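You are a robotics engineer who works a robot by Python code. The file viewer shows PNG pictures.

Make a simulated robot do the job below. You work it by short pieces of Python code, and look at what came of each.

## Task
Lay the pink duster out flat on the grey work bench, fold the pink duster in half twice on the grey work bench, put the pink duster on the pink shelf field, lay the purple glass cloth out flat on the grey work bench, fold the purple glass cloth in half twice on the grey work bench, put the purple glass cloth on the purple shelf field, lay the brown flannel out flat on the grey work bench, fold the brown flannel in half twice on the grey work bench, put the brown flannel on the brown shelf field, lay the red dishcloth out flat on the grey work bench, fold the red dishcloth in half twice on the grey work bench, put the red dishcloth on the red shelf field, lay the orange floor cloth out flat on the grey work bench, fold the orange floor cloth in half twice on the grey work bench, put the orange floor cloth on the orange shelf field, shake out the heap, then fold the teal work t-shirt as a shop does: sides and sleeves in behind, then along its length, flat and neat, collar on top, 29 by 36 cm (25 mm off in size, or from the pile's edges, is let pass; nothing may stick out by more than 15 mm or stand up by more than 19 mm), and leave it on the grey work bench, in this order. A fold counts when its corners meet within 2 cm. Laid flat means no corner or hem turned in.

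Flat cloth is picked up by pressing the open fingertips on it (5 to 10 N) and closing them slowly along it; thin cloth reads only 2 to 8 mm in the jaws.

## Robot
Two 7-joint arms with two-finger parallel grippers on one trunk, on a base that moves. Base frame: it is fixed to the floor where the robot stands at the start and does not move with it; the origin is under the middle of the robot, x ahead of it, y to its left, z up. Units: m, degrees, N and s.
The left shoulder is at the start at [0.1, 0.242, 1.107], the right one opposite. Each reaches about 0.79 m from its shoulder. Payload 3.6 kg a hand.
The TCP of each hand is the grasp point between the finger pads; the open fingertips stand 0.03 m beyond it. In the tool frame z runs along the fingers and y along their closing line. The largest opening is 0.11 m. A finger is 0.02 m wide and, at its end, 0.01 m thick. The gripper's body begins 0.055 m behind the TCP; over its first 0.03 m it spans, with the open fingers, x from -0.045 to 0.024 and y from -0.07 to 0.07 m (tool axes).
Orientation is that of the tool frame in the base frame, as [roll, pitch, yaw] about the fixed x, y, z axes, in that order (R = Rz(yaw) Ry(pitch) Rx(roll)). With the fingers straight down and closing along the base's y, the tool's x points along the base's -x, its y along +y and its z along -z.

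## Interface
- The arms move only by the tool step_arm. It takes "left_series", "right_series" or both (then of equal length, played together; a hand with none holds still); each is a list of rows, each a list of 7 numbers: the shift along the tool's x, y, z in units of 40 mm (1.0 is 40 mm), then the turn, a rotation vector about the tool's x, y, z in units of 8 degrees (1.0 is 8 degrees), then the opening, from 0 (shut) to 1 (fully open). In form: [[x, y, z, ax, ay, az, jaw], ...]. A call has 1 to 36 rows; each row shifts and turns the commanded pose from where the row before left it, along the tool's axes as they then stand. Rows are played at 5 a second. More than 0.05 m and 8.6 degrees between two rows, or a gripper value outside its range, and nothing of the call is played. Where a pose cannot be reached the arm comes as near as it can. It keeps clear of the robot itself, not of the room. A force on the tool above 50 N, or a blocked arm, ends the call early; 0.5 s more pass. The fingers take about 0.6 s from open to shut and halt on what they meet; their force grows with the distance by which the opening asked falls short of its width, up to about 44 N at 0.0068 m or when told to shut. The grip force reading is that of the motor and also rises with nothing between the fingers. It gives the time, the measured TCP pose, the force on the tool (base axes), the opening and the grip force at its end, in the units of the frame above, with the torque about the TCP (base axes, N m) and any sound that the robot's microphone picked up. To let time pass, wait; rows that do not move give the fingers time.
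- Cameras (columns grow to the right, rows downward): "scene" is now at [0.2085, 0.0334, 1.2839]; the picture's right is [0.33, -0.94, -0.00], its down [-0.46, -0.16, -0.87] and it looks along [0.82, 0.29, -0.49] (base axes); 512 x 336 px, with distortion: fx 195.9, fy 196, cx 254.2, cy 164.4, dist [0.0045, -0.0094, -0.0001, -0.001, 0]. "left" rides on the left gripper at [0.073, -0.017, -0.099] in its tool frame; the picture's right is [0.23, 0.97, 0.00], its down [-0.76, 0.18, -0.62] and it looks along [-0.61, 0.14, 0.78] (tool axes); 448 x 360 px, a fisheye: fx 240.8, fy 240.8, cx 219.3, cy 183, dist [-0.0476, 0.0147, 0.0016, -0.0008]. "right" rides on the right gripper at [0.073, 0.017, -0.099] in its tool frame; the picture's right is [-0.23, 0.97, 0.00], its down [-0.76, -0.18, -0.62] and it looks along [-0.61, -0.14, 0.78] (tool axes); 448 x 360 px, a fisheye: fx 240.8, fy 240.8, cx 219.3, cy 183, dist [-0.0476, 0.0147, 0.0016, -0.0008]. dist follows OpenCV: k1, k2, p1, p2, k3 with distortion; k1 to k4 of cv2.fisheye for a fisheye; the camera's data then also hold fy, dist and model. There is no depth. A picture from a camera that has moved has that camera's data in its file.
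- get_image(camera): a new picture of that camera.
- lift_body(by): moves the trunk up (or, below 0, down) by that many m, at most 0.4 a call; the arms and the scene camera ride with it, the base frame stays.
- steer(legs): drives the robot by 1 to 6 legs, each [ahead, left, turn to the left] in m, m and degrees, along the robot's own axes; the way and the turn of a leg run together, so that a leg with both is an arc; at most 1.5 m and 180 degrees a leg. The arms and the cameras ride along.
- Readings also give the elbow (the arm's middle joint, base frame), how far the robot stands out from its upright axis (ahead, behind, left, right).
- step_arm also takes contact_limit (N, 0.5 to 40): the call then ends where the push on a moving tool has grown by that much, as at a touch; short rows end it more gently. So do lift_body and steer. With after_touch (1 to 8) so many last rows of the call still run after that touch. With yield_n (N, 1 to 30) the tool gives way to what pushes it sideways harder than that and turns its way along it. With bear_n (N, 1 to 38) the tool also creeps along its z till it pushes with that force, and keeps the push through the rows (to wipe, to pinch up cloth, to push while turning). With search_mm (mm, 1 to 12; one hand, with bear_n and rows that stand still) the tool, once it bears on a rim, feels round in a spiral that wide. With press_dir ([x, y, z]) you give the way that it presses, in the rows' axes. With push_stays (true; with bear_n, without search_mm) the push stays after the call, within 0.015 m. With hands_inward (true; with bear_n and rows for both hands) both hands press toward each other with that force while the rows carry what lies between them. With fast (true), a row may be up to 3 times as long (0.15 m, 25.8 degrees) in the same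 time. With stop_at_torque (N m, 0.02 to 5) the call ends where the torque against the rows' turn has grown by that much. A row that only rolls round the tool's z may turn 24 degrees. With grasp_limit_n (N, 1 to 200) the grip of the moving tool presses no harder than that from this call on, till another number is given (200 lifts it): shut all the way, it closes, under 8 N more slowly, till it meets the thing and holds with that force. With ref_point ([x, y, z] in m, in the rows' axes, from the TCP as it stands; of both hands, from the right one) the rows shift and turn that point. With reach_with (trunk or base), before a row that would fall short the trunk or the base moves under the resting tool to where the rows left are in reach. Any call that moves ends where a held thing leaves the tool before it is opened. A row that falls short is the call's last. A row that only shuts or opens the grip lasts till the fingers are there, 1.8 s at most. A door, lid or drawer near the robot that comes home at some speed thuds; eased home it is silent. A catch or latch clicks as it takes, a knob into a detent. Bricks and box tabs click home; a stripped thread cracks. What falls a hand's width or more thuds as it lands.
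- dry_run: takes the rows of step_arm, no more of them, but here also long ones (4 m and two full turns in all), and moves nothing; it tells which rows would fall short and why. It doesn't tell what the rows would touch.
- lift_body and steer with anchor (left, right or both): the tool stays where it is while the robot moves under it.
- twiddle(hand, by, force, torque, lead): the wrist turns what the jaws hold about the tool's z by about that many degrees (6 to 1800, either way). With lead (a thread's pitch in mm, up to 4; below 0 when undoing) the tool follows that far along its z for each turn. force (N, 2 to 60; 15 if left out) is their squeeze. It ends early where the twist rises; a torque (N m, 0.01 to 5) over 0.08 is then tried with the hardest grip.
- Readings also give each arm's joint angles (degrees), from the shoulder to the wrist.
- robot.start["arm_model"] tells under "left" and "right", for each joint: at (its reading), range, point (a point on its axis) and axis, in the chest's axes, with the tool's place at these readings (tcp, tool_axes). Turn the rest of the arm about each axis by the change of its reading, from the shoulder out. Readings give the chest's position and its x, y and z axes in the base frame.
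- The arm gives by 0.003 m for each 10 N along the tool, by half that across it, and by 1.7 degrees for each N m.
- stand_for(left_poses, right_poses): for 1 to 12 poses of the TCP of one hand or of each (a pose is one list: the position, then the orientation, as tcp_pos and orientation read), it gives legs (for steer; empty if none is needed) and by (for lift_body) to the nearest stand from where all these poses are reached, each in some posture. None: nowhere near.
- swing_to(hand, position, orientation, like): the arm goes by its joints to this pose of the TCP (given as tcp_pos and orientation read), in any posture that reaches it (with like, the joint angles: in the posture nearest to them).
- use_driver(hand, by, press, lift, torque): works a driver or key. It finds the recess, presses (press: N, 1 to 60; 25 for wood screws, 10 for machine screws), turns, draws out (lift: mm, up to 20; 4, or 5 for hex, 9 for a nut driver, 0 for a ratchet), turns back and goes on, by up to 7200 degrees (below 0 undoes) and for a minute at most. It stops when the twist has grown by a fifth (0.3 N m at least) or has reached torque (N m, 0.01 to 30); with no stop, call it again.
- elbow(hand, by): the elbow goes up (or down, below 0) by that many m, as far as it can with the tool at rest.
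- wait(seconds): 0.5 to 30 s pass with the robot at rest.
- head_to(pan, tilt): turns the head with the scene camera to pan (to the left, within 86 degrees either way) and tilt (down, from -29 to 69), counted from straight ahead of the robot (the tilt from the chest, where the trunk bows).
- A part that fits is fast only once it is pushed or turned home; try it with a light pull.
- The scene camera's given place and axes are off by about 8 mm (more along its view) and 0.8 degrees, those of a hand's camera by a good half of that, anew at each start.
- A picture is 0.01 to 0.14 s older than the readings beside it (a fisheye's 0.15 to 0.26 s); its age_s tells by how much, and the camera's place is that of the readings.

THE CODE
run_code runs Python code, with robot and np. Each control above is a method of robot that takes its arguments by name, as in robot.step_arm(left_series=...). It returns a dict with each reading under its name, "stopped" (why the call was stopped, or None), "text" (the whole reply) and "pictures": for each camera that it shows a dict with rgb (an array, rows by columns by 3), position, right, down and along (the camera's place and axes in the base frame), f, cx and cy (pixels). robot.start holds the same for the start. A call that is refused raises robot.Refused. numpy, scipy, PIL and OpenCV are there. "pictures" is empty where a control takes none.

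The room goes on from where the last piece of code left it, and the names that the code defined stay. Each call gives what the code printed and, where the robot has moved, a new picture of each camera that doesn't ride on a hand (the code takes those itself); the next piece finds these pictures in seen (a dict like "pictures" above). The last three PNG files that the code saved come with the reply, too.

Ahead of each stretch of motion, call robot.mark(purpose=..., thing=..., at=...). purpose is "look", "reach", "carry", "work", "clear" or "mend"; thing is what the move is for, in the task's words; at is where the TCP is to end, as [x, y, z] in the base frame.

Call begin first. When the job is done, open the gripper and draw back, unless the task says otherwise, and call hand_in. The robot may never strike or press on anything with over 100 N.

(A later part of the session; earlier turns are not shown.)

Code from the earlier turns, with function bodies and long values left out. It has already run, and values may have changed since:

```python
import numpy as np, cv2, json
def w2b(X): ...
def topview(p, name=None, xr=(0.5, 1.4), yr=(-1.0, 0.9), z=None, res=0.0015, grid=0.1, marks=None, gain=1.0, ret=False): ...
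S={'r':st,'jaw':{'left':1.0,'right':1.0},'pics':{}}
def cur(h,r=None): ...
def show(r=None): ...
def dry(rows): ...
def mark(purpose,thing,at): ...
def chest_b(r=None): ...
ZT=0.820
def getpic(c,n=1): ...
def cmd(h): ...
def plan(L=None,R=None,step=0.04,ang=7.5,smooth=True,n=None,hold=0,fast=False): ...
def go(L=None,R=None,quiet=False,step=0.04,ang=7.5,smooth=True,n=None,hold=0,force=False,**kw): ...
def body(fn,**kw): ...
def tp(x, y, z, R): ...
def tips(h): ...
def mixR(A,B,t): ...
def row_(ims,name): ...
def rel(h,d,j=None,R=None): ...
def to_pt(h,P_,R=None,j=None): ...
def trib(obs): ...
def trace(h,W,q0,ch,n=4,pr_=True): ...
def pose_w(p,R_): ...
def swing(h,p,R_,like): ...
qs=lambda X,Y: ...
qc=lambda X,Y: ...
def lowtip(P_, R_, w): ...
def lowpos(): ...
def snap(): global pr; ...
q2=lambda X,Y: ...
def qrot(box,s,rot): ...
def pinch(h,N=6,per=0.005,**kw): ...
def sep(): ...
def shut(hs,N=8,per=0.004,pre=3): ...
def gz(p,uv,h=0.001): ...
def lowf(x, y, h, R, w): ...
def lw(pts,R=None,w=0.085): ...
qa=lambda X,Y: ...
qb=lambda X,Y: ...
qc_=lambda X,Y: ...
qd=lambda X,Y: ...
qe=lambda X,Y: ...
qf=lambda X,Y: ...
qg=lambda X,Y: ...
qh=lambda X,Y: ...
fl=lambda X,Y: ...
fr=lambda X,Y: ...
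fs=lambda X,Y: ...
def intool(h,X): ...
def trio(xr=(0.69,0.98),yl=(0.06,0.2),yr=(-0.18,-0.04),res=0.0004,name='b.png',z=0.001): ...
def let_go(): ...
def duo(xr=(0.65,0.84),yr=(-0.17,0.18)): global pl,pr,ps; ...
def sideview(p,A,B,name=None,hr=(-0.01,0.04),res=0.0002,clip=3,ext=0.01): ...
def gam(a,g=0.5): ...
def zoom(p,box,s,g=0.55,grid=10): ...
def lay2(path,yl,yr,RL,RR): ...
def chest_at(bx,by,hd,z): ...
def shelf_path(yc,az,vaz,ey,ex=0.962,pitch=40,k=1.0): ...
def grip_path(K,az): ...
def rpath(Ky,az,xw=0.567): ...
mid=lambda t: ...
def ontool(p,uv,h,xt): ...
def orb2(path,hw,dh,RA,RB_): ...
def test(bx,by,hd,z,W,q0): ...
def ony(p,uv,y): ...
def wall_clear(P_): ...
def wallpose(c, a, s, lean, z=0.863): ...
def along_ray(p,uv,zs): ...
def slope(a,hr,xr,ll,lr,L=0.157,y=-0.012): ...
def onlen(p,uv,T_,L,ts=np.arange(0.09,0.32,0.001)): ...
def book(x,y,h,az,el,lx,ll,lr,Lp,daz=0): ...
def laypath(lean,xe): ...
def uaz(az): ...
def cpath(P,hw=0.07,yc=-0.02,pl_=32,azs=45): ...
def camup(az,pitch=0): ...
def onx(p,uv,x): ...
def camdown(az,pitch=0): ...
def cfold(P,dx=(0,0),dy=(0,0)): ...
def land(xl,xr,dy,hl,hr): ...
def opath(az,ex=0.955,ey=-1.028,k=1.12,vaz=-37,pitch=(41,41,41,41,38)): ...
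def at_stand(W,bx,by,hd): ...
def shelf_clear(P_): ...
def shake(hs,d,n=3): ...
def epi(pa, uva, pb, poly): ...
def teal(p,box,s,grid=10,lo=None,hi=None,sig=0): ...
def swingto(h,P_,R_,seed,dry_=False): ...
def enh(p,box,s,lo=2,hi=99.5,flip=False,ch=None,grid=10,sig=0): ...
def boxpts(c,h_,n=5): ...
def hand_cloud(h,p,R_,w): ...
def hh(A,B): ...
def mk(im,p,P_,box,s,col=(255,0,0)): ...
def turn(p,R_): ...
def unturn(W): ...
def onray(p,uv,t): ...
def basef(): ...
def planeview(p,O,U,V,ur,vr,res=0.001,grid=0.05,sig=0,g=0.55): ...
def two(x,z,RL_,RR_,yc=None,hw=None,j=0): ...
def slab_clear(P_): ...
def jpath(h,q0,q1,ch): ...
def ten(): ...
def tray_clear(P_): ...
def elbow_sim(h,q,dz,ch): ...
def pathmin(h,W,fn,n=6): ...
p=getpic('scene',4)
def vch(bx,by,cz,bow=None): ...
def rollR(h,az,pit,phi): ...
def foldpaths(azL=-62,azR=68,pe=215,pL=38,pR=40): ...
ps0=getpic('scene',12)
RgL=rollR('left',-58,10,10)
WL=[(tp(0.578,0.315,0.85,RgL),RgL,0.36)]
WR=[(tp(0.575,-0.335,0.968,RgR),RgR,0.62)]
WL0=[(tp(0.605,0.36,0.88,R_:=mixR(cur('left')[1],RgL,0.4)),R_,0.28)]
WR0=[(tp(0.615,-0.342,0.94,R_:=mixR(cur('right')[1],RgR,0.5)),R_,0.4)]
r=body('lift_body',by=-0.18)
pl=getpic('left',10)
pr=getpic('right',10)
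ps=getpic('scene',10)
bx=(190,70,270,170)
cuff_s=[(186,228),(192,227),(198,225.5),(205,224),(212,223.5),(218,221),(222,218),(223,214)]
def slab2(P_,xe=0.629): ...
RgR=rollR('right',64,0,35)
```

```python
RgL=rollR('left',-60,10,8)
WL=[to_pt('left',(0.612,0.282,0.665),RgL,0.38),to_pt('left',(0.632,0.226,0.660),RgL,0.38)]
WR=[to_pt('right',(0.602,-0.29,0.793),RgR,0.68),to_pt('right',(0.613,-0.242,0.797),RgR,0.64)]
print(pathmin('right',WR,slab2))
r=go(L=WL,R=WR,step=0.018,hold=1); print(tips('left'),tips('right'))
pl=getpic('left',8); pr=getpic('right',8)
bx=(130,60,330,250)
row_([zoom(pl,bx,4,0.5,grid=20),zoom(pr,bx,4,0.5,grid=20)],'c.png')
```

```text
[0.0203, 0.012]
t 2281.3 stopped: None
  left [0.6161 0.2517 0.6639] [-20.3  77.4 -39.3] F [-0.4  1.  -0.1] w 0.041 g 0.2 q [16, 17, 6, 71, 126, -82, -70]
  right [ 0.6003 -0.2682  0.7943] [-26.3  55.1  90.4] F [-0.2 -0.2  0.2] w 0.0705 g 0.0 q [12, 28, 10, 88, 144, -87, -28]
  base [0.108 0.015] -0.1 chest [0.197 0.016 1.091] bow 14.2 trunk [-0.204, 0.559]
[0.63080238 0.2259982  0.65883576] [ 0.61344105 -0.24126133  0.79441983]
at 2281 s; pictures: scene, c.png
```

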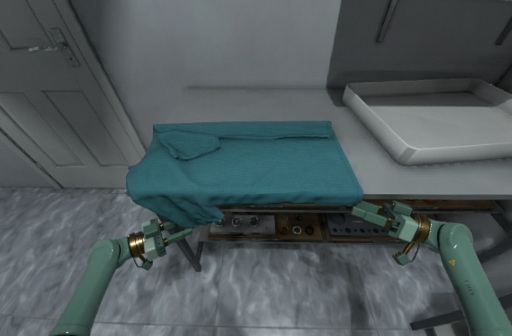

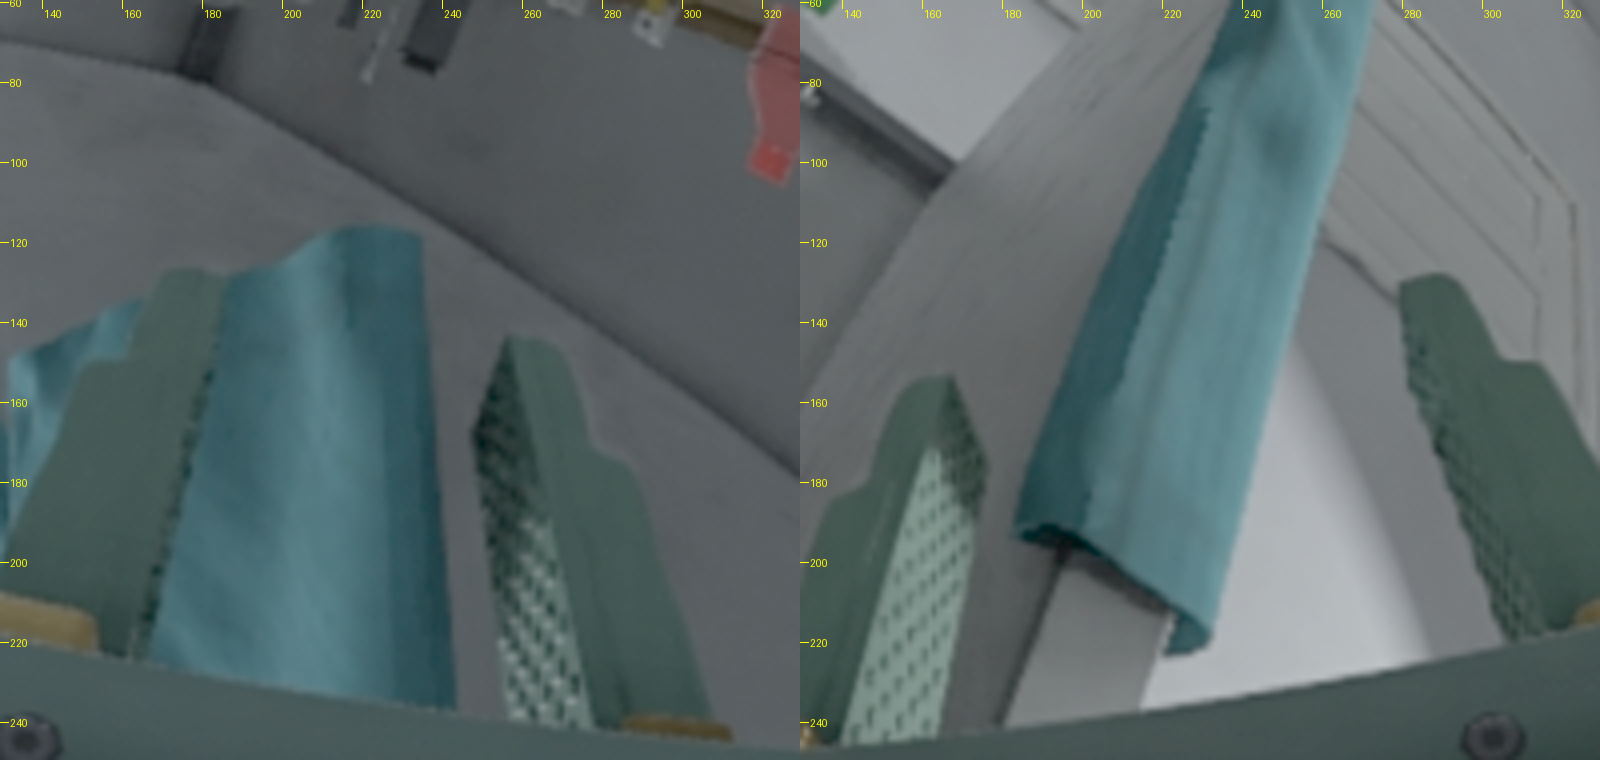

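```python
P_,R_=cur('right')
for uv in((184,193),(200,195),(232,218)):
    print(uv,[(onray(pr,uv,t).round(3).tolist(),((onray(pr,uv,t)-P_)@R_).round(3).tolist()) for t in (0.125,0.135,0.145)])
print('slab bottom edge',gz(pr,[(196,196),(180,240)],-0.02).round(3),'top edge',gz(pr,[(222,212),(214,236)],0).round(3))
P_,R_=cur('left')
print([(onray(pl,(234,118),t).round(3).tolist(),((onray(pl,(234,118),t)-P_)@R_).round(3).tolist()) for t in (0.125,0.135,0.145)])
bx=(160,130,260,230)
row_([zoom(pr,bx,8,0.45,grid=10),enh(pr,bx,8,sig=4,grid=10)],'c.png')
```

```text
(184, 193) [([0.612, -0.28, 0.783], [0.0, -0.02, -0.006]), ([0.621, -0.276, 0.786], [-0.006, -0.023, 0.002]), ([0.629, -0.272, 0.789], [-0.011, -0.025, 0.009])]
(200, 195) [([0.608, -0.278, 0.79], [-0.003, -0.012, -0.005]), ([0.616, -0.274, 0.794], [-0.009, -0.014, 0.002]), ([0.624, -0.269, 0.797], [-0.015, -0.016, 0.01])]
(232, 218) [([0.6, -0.283, 0.808], [-0.015, 0.002, -0.014]), ([0.608, -0.28, 0.813], [-0.022, 0.001, -0.007]), ([0.616, -0.276, 0.818], [-0.029, -0.0, 0.0])]
slab bottom edge [[ 0.635 -0.266  0.8  ]
 [ 0.634 -0.298  0.8  ]] top edge [[ 0.631 -0.268  0.82 ]
 [ 0.631 -0.286  0.82 ]]
[([0.623, 0.236, 0.636], [0.024, 0.002, 0.022]), ([0.63, 0.228, 0.638], [0.021, 0.003, 0.031]), ([0.636, 0.221, 0.64], [0.017, 0.005, 0.04])]
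at 2281 s; pictures: c.png
```

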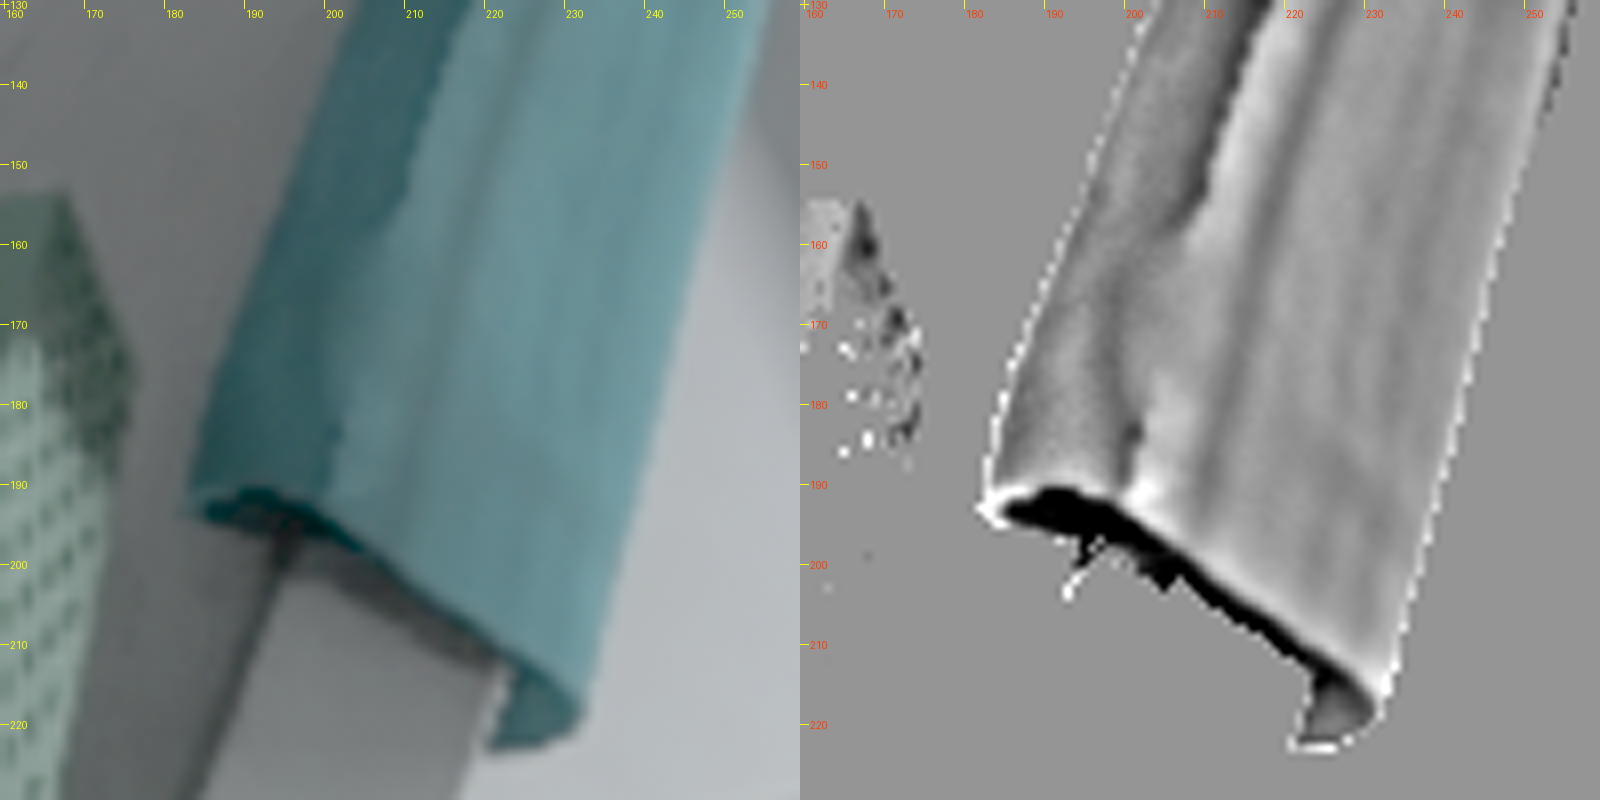

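```python
P_,R_=cmd('right'); d_=-0.006*R_[:,0]+0.003*R_[:,2]
print([slab2(hand_cloud('right',cur('right')[0]+d_,R_,w),0.631) for w in(0.07,0.05,0.04,0.03,0.02,0.01,0.003)])
r=go(L=[rel('left',[0,0,0],j=0.3),rel('left',[0,0,0],j=0.0)],R=[rel('right',d_,j=0.56),rel('right',d_,j=0.0)],n=8,smooth=False,hold=3)
pl=getpic('left',8); pr=getpic('right',8)
bx=(130,60,330,250)
row_([zoom(pl,bx,4,0.5,grid=20),zoom(pr,bx,4,0.5,grid=20)],'c.png')
```

```text
[0.0085, 0.0066, 0.0041, 0.0012, 0.0006, 0.0012, 0.0]
t 2285.4 stopped: None
  left [0.6164 0.2512 0.6639] [-20.8  77.1 -38.7] F [-1.   0.2  0.3] w 0.0024 g 43.9 q [16, 17, 5, 72, 125, -82, -69]
  right [ 0.6046 -0.2673  0.8011] [-26.1  55.1  90.5] F [-0.1 -0.7  0.4] w 0.0031 g 43.7 q [13, 29, 10, 89, 144, -87, -28]
  base [0.108 0.015] -0.1 chest [0.197 0.016 1.091] bow 14.2 trunk [-0.204, 0.559]
at 2285 s; pictures: scene, c.png
```

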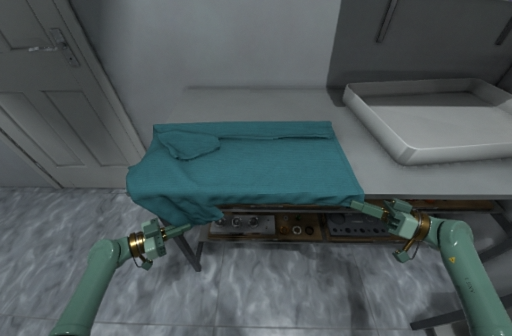

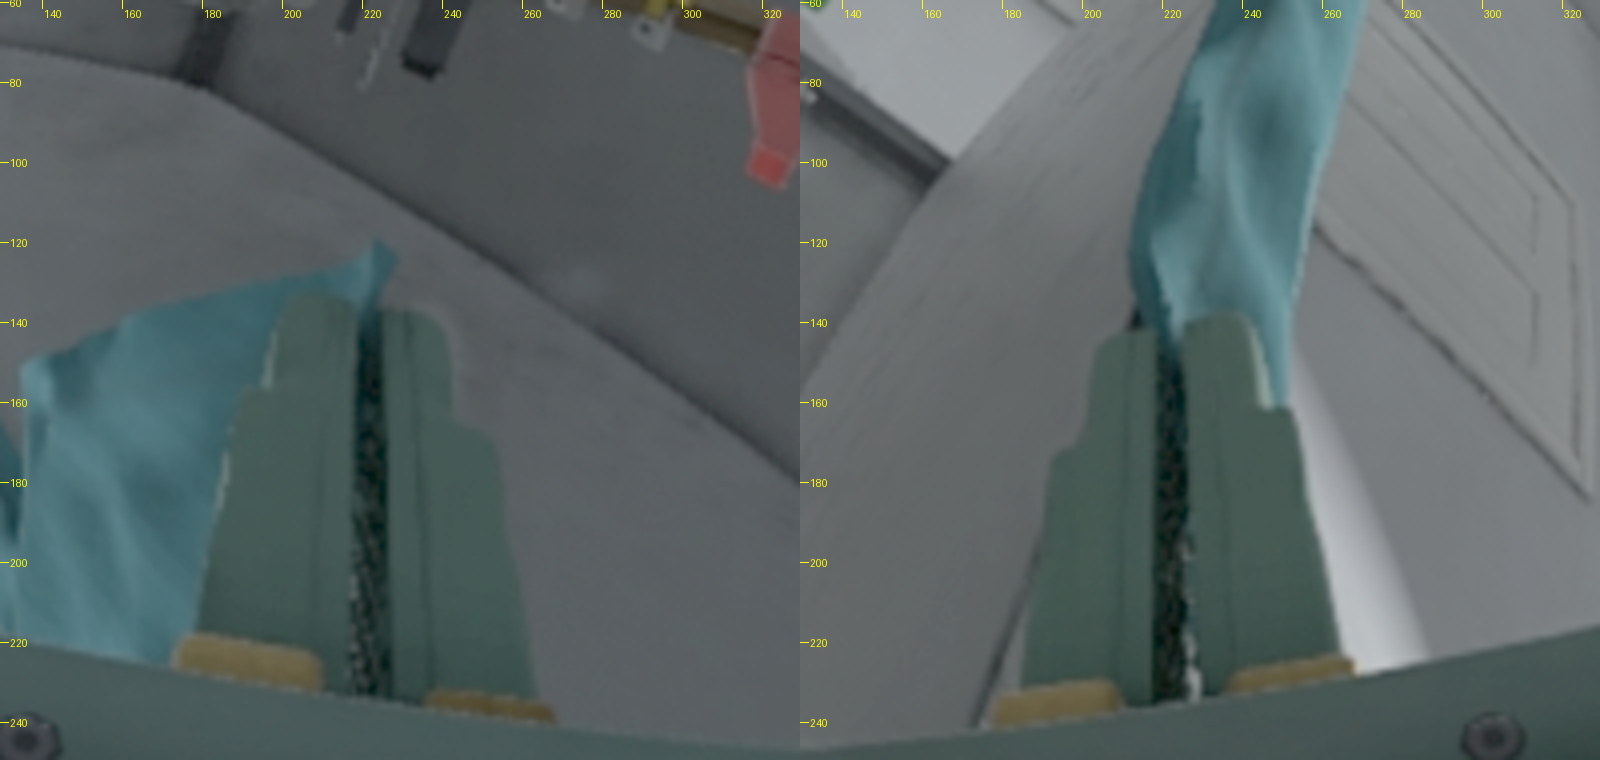

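```python
def foldW(azL=-62,azR=64,pe=215,pL=38,pR=40):
    PL=[((0.59,0.228,0.705),10,28),((0.565,0.23,0.81),12,70),((0.585,0.232,0.935),18,120),((0.665,0.236,0.99),24,160),((0.77,0.238,0.955),30,190),((0.83,0.238,0.89),pL-3,pe-6),((0.845,0.238,0.848),pL,pe)]
    PR=[((0.606,-0.241,0.812),3,52),((0.601,-0.241,0.832),12,85),((0.62,-0.242,0.852),24,125),((0.66,-0.243,0.87),32,162),((0.70,-0.243,0.868),36,190),((0.722,-0.243,0.852),pR,pe-6),((0.731,-0.243,0.838),pR,pe)]
    WL=[to_pt('left',P_,rollR('left',azL,pit,phi),0) for P_,pit,phi in PL]
    WR=[to_pt('right',P_,rollR('right',azR,pit,phi),0) for P_,pit,phi in PR]
    return WL,WR
WL,WR=foldW()
for h,W in(('left',WL),('right',WR)):
    print(h,pathmin(h,W,slab2)); trace(h,[cur(h)]+W,S['r'][h+'_joint angles'],chest_b())
print(dry(plan(WL,WR,step=0.03)))
print(dry(plan(WL[:4],WR[:4],step=0.03)))
```

```text
left [0.0638, 0.0485, 0.0504, 0.1115, 0.1263, 0.0602, 0.0183]
   [ 17  17   5  72 125 -82 -69] e 0.000 elbow [0.26 0.35 0.79]
   [  7  25   4  90 129 -77 -43] e 0.000 elbow [0.21 0.39 0.8 ]
   [ -2  43   3 114 129 -58  11] e 0.000 elbow [0.18 0.47 0.86]
   [  8  76  -3 126 136 -38  73] e 0.000 elbow [0.24 0.56 1.01]
   [ 58  69 -35 111 131 -56 136] e 0.000 elbow [0.32 0.54 1.01]
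   [ 76  51 -49  82 129 -69 163] e 0.000 elbow [0.41 0.49 1.  ]
   [ 81  39 -56  58 130 -73 170] e 0.000 elbow [0.46 0.43 1.  ]
   [ 82  33 -59  46 131 -73 170] e 0.000 elbow [0.48 0.41 1.  ]
right [0.0, 0.0107, 0.0175, 0.0223, 0.0394, 0.0224, 0.0081]
   [ 13  29   9  89 144 -87 -28] e 0.000 elbow [ 0.24 -0.38  0.82]
   [  9  35   7  95 143 -79 -11] e 0.000 elbow [ 0.22 -0.41  0.83]
   [  6  50   1 105 141 -65  24] e 0.000 elbow [ 0.22 -0.47  0.88]
   [ 20  68 -17 108 138 -52  71] e 0.000 elbow [ 0.26 -0.51  0.97]
   [ 46  68 -36 103 131 -58 123] e 0.000 elbow [ 0.31 -0.51  0.99]
   [ 60  63 -46  94 129 -65 155] e 0.000 elbow [ 0.35 -0.49  0.99]
   [ 77  62 -69  88 133 -60 170] e 0.000 elbow [ 0.37 -0.49  1.02]
   [ 83  61 -79  84 137 -56 170] e 0.000 elbow [ 0.39 -0.48  1.03]
every row is in reach
every row is in reach
at 2285 s; pictures: scene
```

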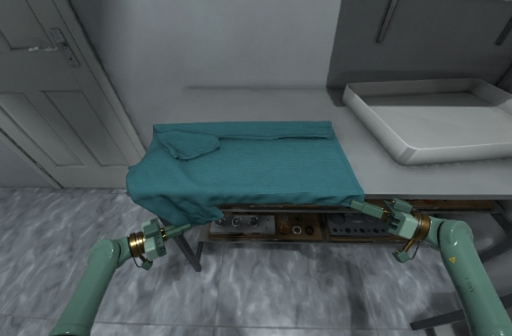

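```python
mark('work','teal work t-shirt',WL[-1][0])
r=go(L=WL[:5],R=WR[:5],step=0.025,ang=7,hold=1); print(tips('left'),tips('right'))
ps=getpic('scene',10); pl=getpic('left',4); pr=getpic('right',4)
zoom(ps,(90,60,410,260),4,0.55,grid=20).save('a.png')
row_([zoom(pl,(0,0,448,300),1.8,0.5,grid=50),zoom(pr,(0,0,448,300),1.8,0.5,grid=50)],'c.png')
```

```text
t 2291.5 stopped: None
  left [0.7585 0.2602 0.9689] [137.6 -58.6  17.1] F [-0.1 -0.1 -0.6] w 0.0024 g 44.2 q [75, 51, -48, 83, 129, -70, 163]
  right [ 0.6906 -0.265   0.8848] [-132.8  -53.1  -13.6] F [ 0.1  0.4 -0.5] w 0.0029 g 43.9 q [59, 62, -46, 94, 129, -64, 155]
  base [0.108 0.015] -0.1 chest [0.197 0.016 1.091] bow 14.2 trunk [-0.204, 0.559]
[0.77066747 0.23721078 0.95396068] [ 0.70130035 -0.24310516  0.86729245]
at 2292 s; pictures: scene, a.png, c.png
```

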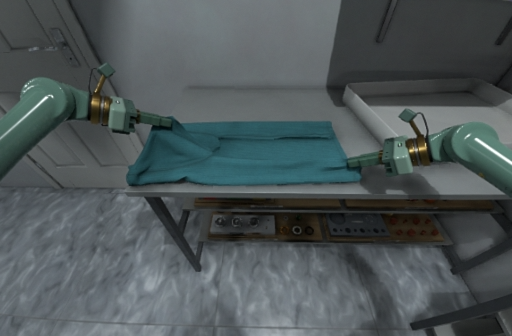

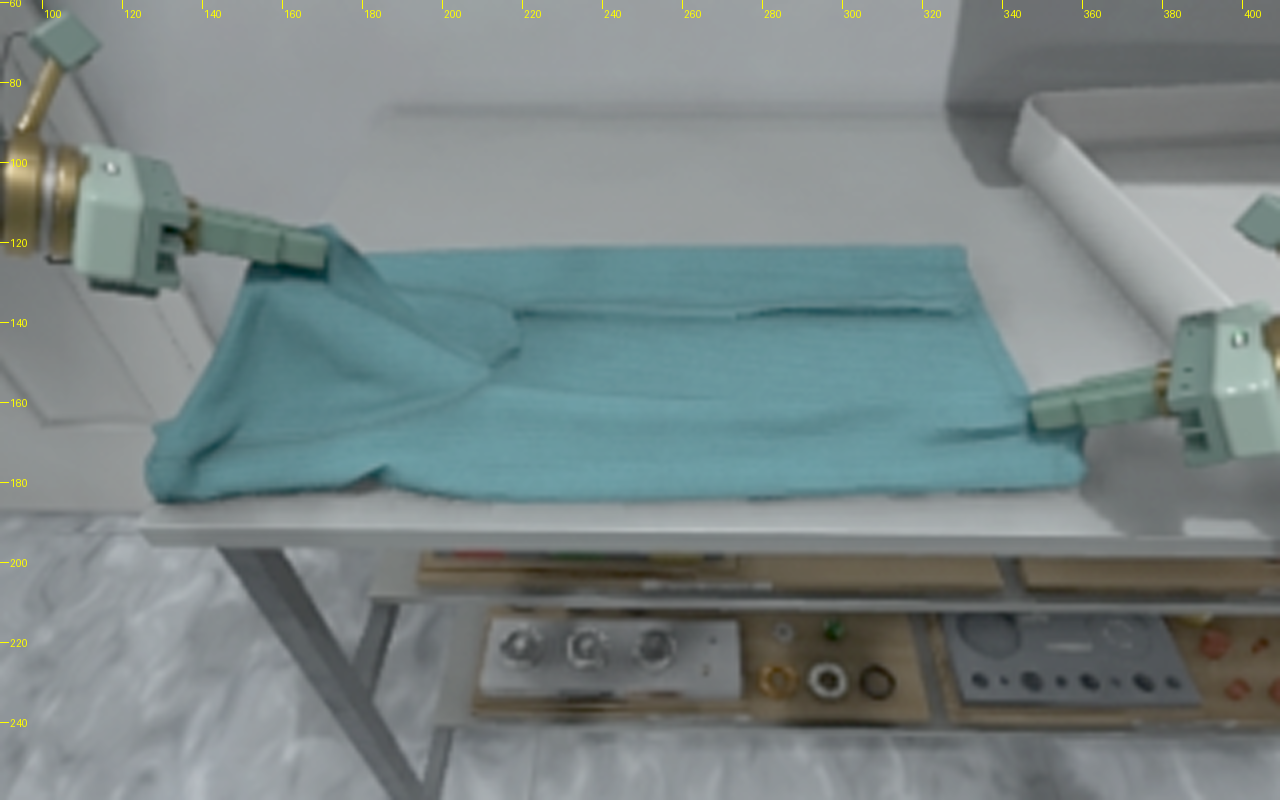

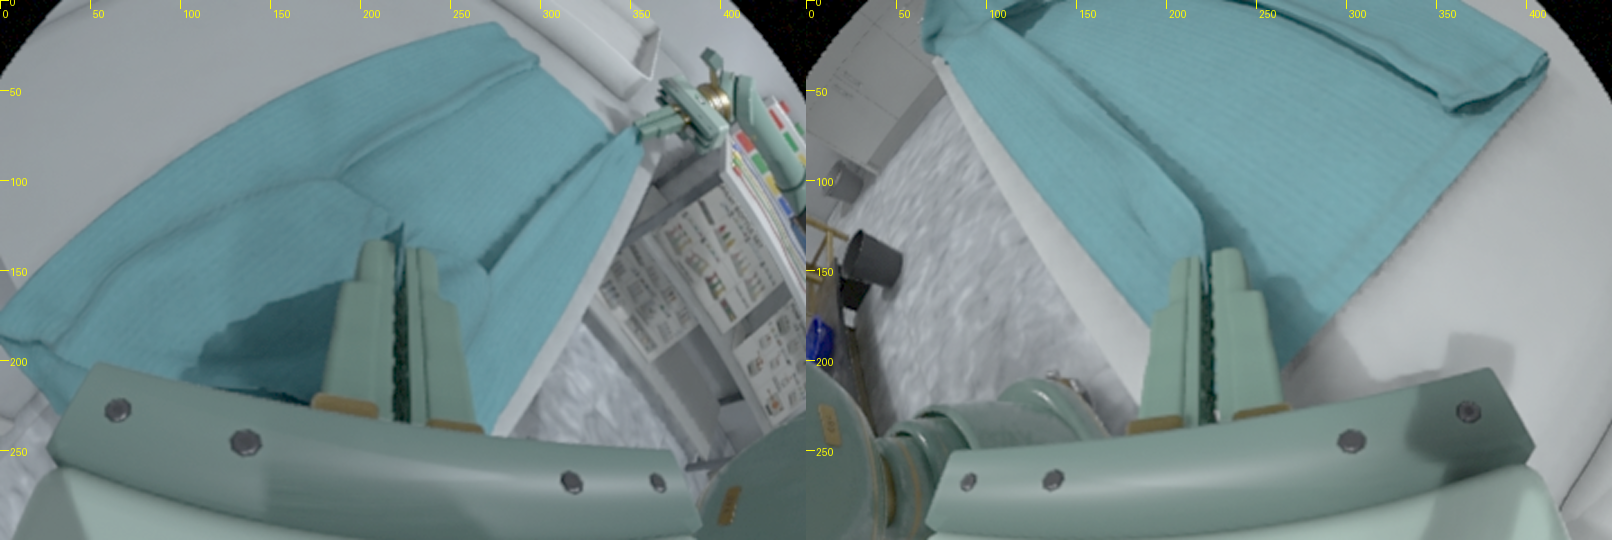

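```python
topview(ps,'b.png',xr=(0.55,1.05),yr=(-0.42,0.5),res=0.0007,grid=0.05,gain=1.4,z=ZT+0.004)
print('bench edge',gz(ps,[(130,189),(250,192),(360,193.5)],0).round(3))
print('fold',gz(ps,[(130,184.5),(160,182.5),(185,179.5),(210,184),(250,184.5),(300,183),(355,181)],0.003).round(3))
print('far fold',gz(ps,[(200,122),(250,121),(328,121)],0.008).round(3))
```

```text
bench edge [[ 0.649  0.353  0.82 ]
 [ 0.637  0.027  0.82 ]
 [ 0.631 -0.264  0.82 ]]
fold [[ 0.662  0.358  0.823]
 [ 0.669  0.277  0.823]
 [ 0.679  0.211  0.823]
 [ 0.663  0.138  0.823]
 [ 0.66   0.027  0.823]
 [ 0.665 -0.11   0.823]
 [ 0.671 -0.265  0.823]]
far fold [[ 0.963  0.222  0.828]
 [ 0.968  0.032  0.828]
 [ 0.966 -0.267  0.828]]
at 2292 s; pictures: b.png
```

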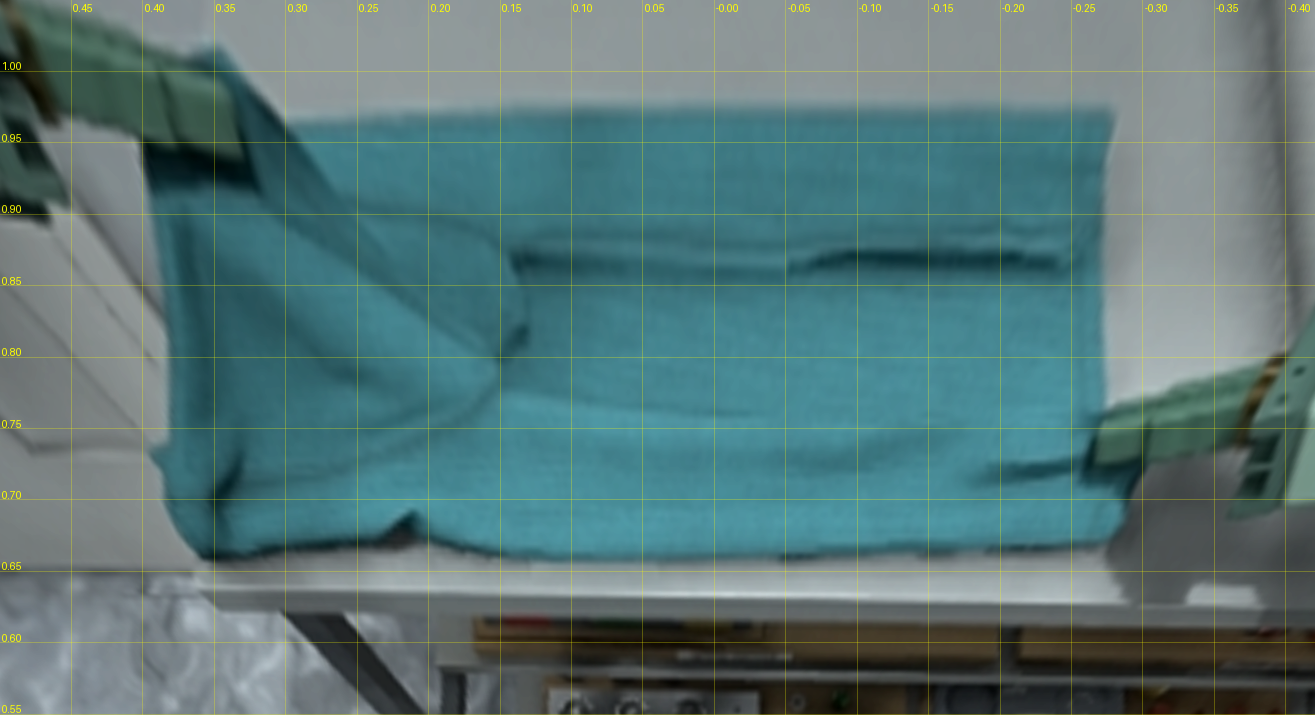

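```python
PL=[((0.835,0.239,0.895),35,209),((0.853,0.24,0.850),38,215)]
PR=[((0.732,-0.244,0.853),40,209),((0.742,-0.244,0.839),40,215)]
WL=[to_pt('left',P_,rollR('left',-62,pit,phi),0) for P_,pit,phi in PL]
WR=[to_pt('right',P_,rollR('right',64,pit,phi),0) for P_,pit,phi in PR]
print(pathmin('left',WL,slab2),pathmin('right',WR,slab2),pathmin('right',WR,tray_clear))
r=go(L=WL,R=WR,step=0.02,ang=6,hold=1); print(tips('left'),tips('right'))
ps=getpic('scene',10); pl=getpic('left',4); pr=getpic('right',4)
topview(ps,'b.png',xr=(0.55,1.05),yr=(-0.42,0.5),res=0.0007,grid=0.05,gain=1.4,z=ZT+0.004)
zoom(ps,(90,60,410,220),4,0.55,grid=20).save('a.png')
row_([zoom(pl,(0,0,448,300),1.8,0.5,grid=50),zoom(pr,(0,0,448,300),1.8,0.5,grid=50)],'c.png')
```

```text
[0.0663, 0.0214] [0.0242, 0.01] [0.0367, 0.0293]
t 2294.4 stopped: None
  left [0.8399 0.2619 0.8704] [166.7 -40.   36.6] F [-0.1 -0.6 -0.2] w 0.0024 g 43.9 q [82, 31, -55, 43, 129, -76, 170]
  right [ 0.7296 -0.2643  0.8582] [-163.6  -39.   -34.8] F [ 0.3 -0.5  0.2] w 0.0029 g 43.4 q [76, 58, -68, 82, 134, -61, 173]
  base [0.108 0.015] -0.1 chest [0.198 0.015 1.091] bow 14.3 trunk [-0.204, 0.559]
[0.8508696  0.24091219 0.85195018] [ 0.7396297  -0.24348261  0.83905542]
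at 2294 s; pictures: scene, b.png, a.png, c.png
```

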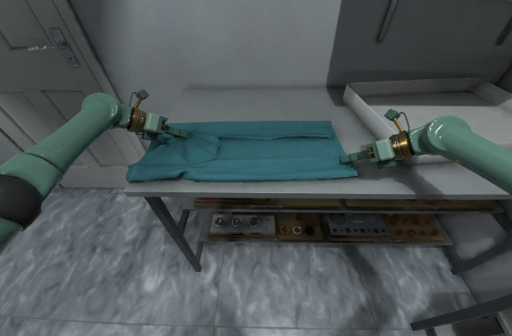

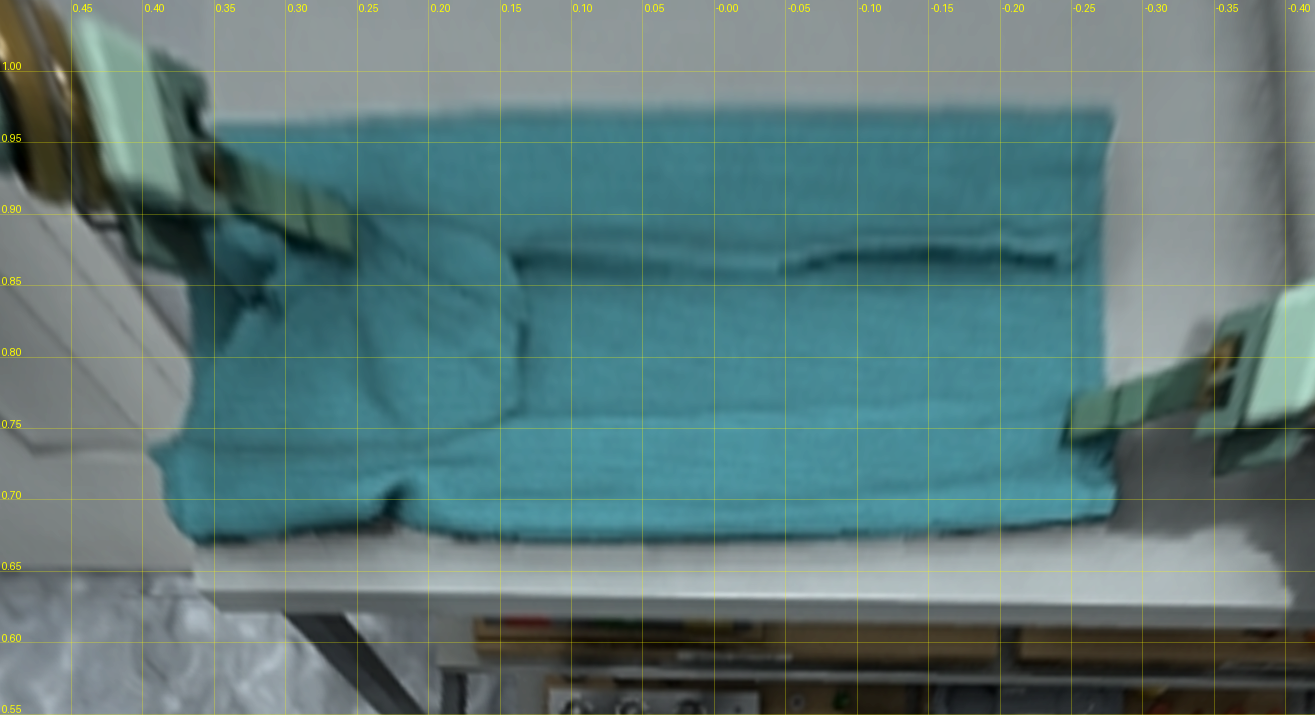

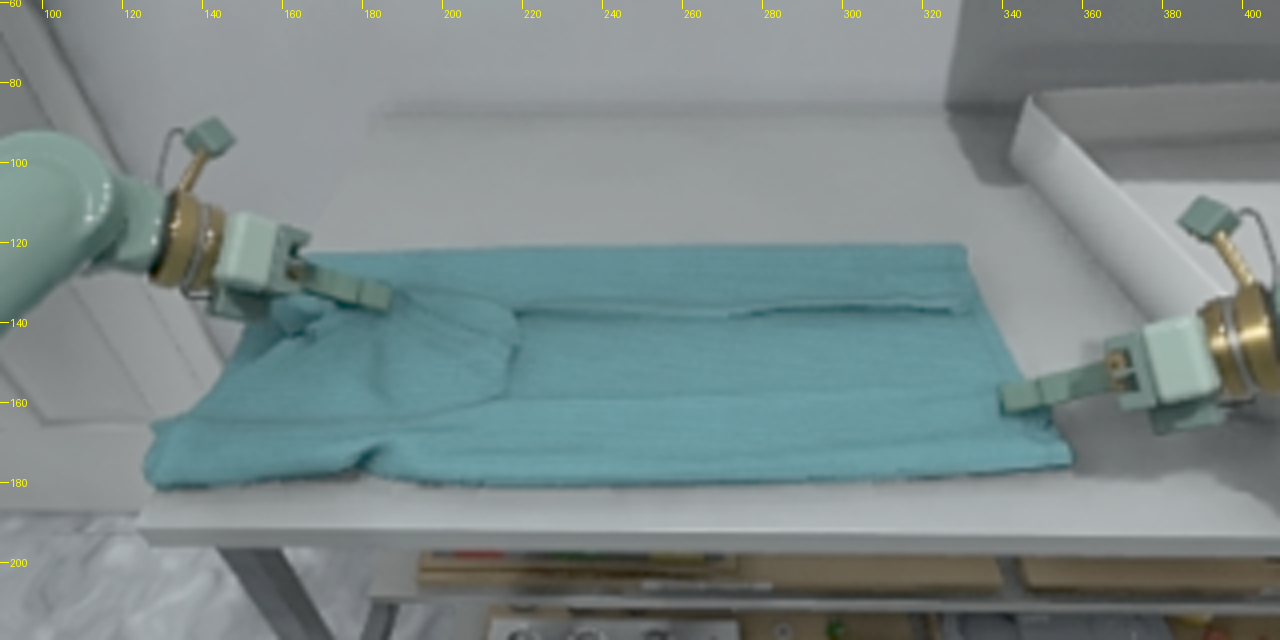

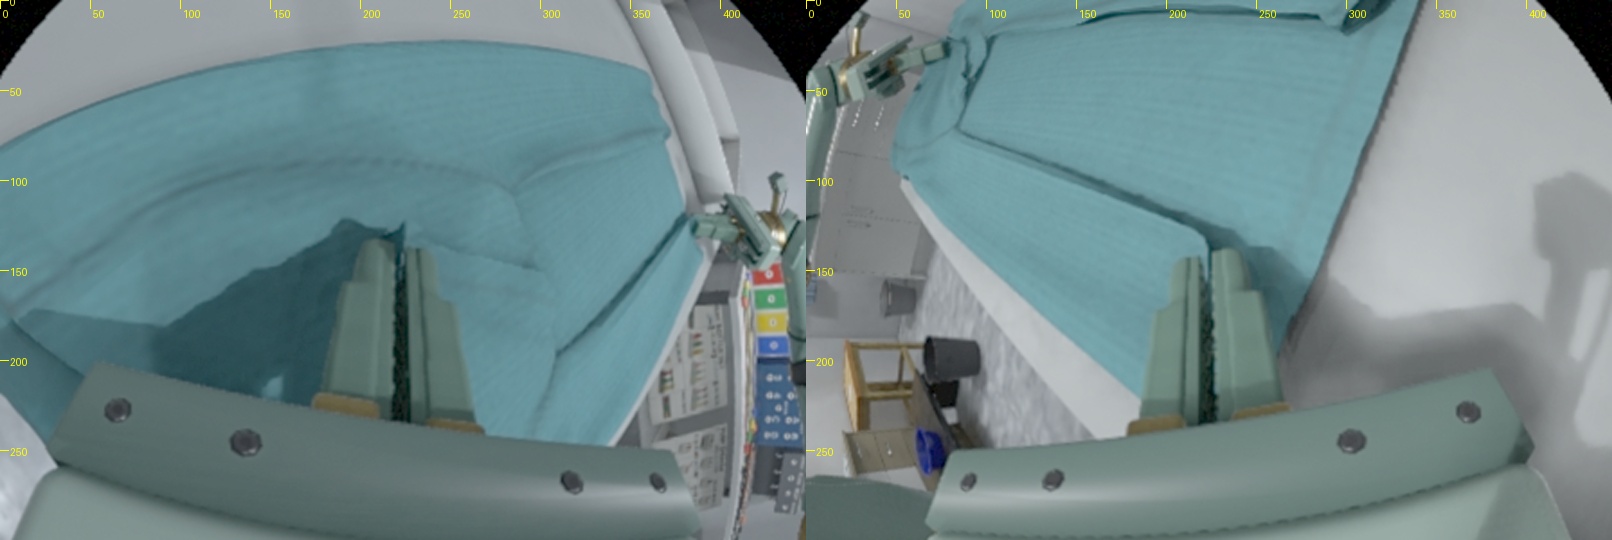

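```python
RL2=rollR('left',-62,38,214); RR2=rollR('right',64,42,214)
WL=[to_pt('left',(0.845,0.232,0.843),RL2,0)]; WR=[to_pt('right',(0.740,-0.244,0.837),RR2,0)]
RR3=rollR('right',60,52,205); RL3=rollR('left',-62,45,208)
WL2=[to_pt('left',(0.846,0.233,0.846),RL2,0.10),to_pt('left',(0.852,0.262,0.868),RL2,0.13),to_pt('left',(0.845,0.29,0.93),RL3,0.2)]
WR2=[to_pt('right',(0.741,-0.245,0.840),RR2,0.10),to_pt('right',(0.748,-0.277,0.862),mixR(RR2,RR3,0.5),0.13),to_pt('right',(0.735,-0.285,0.93),RR3,0.2)]
print(pathmin('left',WL+WL2,slab2),pathmin('right',WR+WR2,slab2),pathmin('right',WR+WR2,tray_clear))
print(dry(plan(WL+WL2,WR+WR2)))
r=go(L=WL,R=WR,n=3,quiet=True)
mark('clear','teal work t-shirt',WL2[-1][0])
r=go(L=WL2[:1],R=WR2[:1],n=3,smooth=False,quiet=True)
r=go(L=WL2[1:],R=WR2[1:],step=0.018,ang=6); print(tips('left'),tips('right'))
ps=getpic('scene',10); pl=getpic('left',4); pr=getpic('right',4)
topview(ps,'b.png',xr=(0.55,1.05),yr=(-0.42,0.5),res=0.0007,grid=0.05,gain=1.4,z=ZT+0.004)
zoom(ps,(90,60,410,220),4,0.55,grid=20).save('a.png')
row_([zoom(pl,(0,0,448,300),1.8,0.5,grid=50),zoom(pr,(0,0,448,300),1.8,0.5,grid=50)],'c.png')
```

```text
[0.0125, 0.0125, 0.0131, 0.0344] [0.0084, 0.0084, 0.0091, 0.032] [0.0293, 0.0293, 0.0254, 0.0254]
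every row is in reach
t 2298.6 stopped: None
  left [0.8372 0.3096 0.9509] [155.  -38.4  25.5] F [ 0.7 -1.  -0.7] w 0.0225 g 0.0 q [95, 34, -62, 40, 133, -90, 173]
  right [ 0.7265 -0.3017  0.954 ] [-150.6  -34.2  -18.5] F [-0.4 -0.6 -0.1] w 0.0215 g 0.0 q [124, 60, -116, 85, 146, -64, 173]
  base [0.108 0.015] -0.1 chest [0.198 0.015 1.089] bow 14.4 trunk [-0.204, 0.559]
[0.8469977  0.29080448 0.92967949] [ 0.73576029 -0.28556199  0.9304698 ]
at 2299 s; pictures: scene, b.png, a.png, c.png
```

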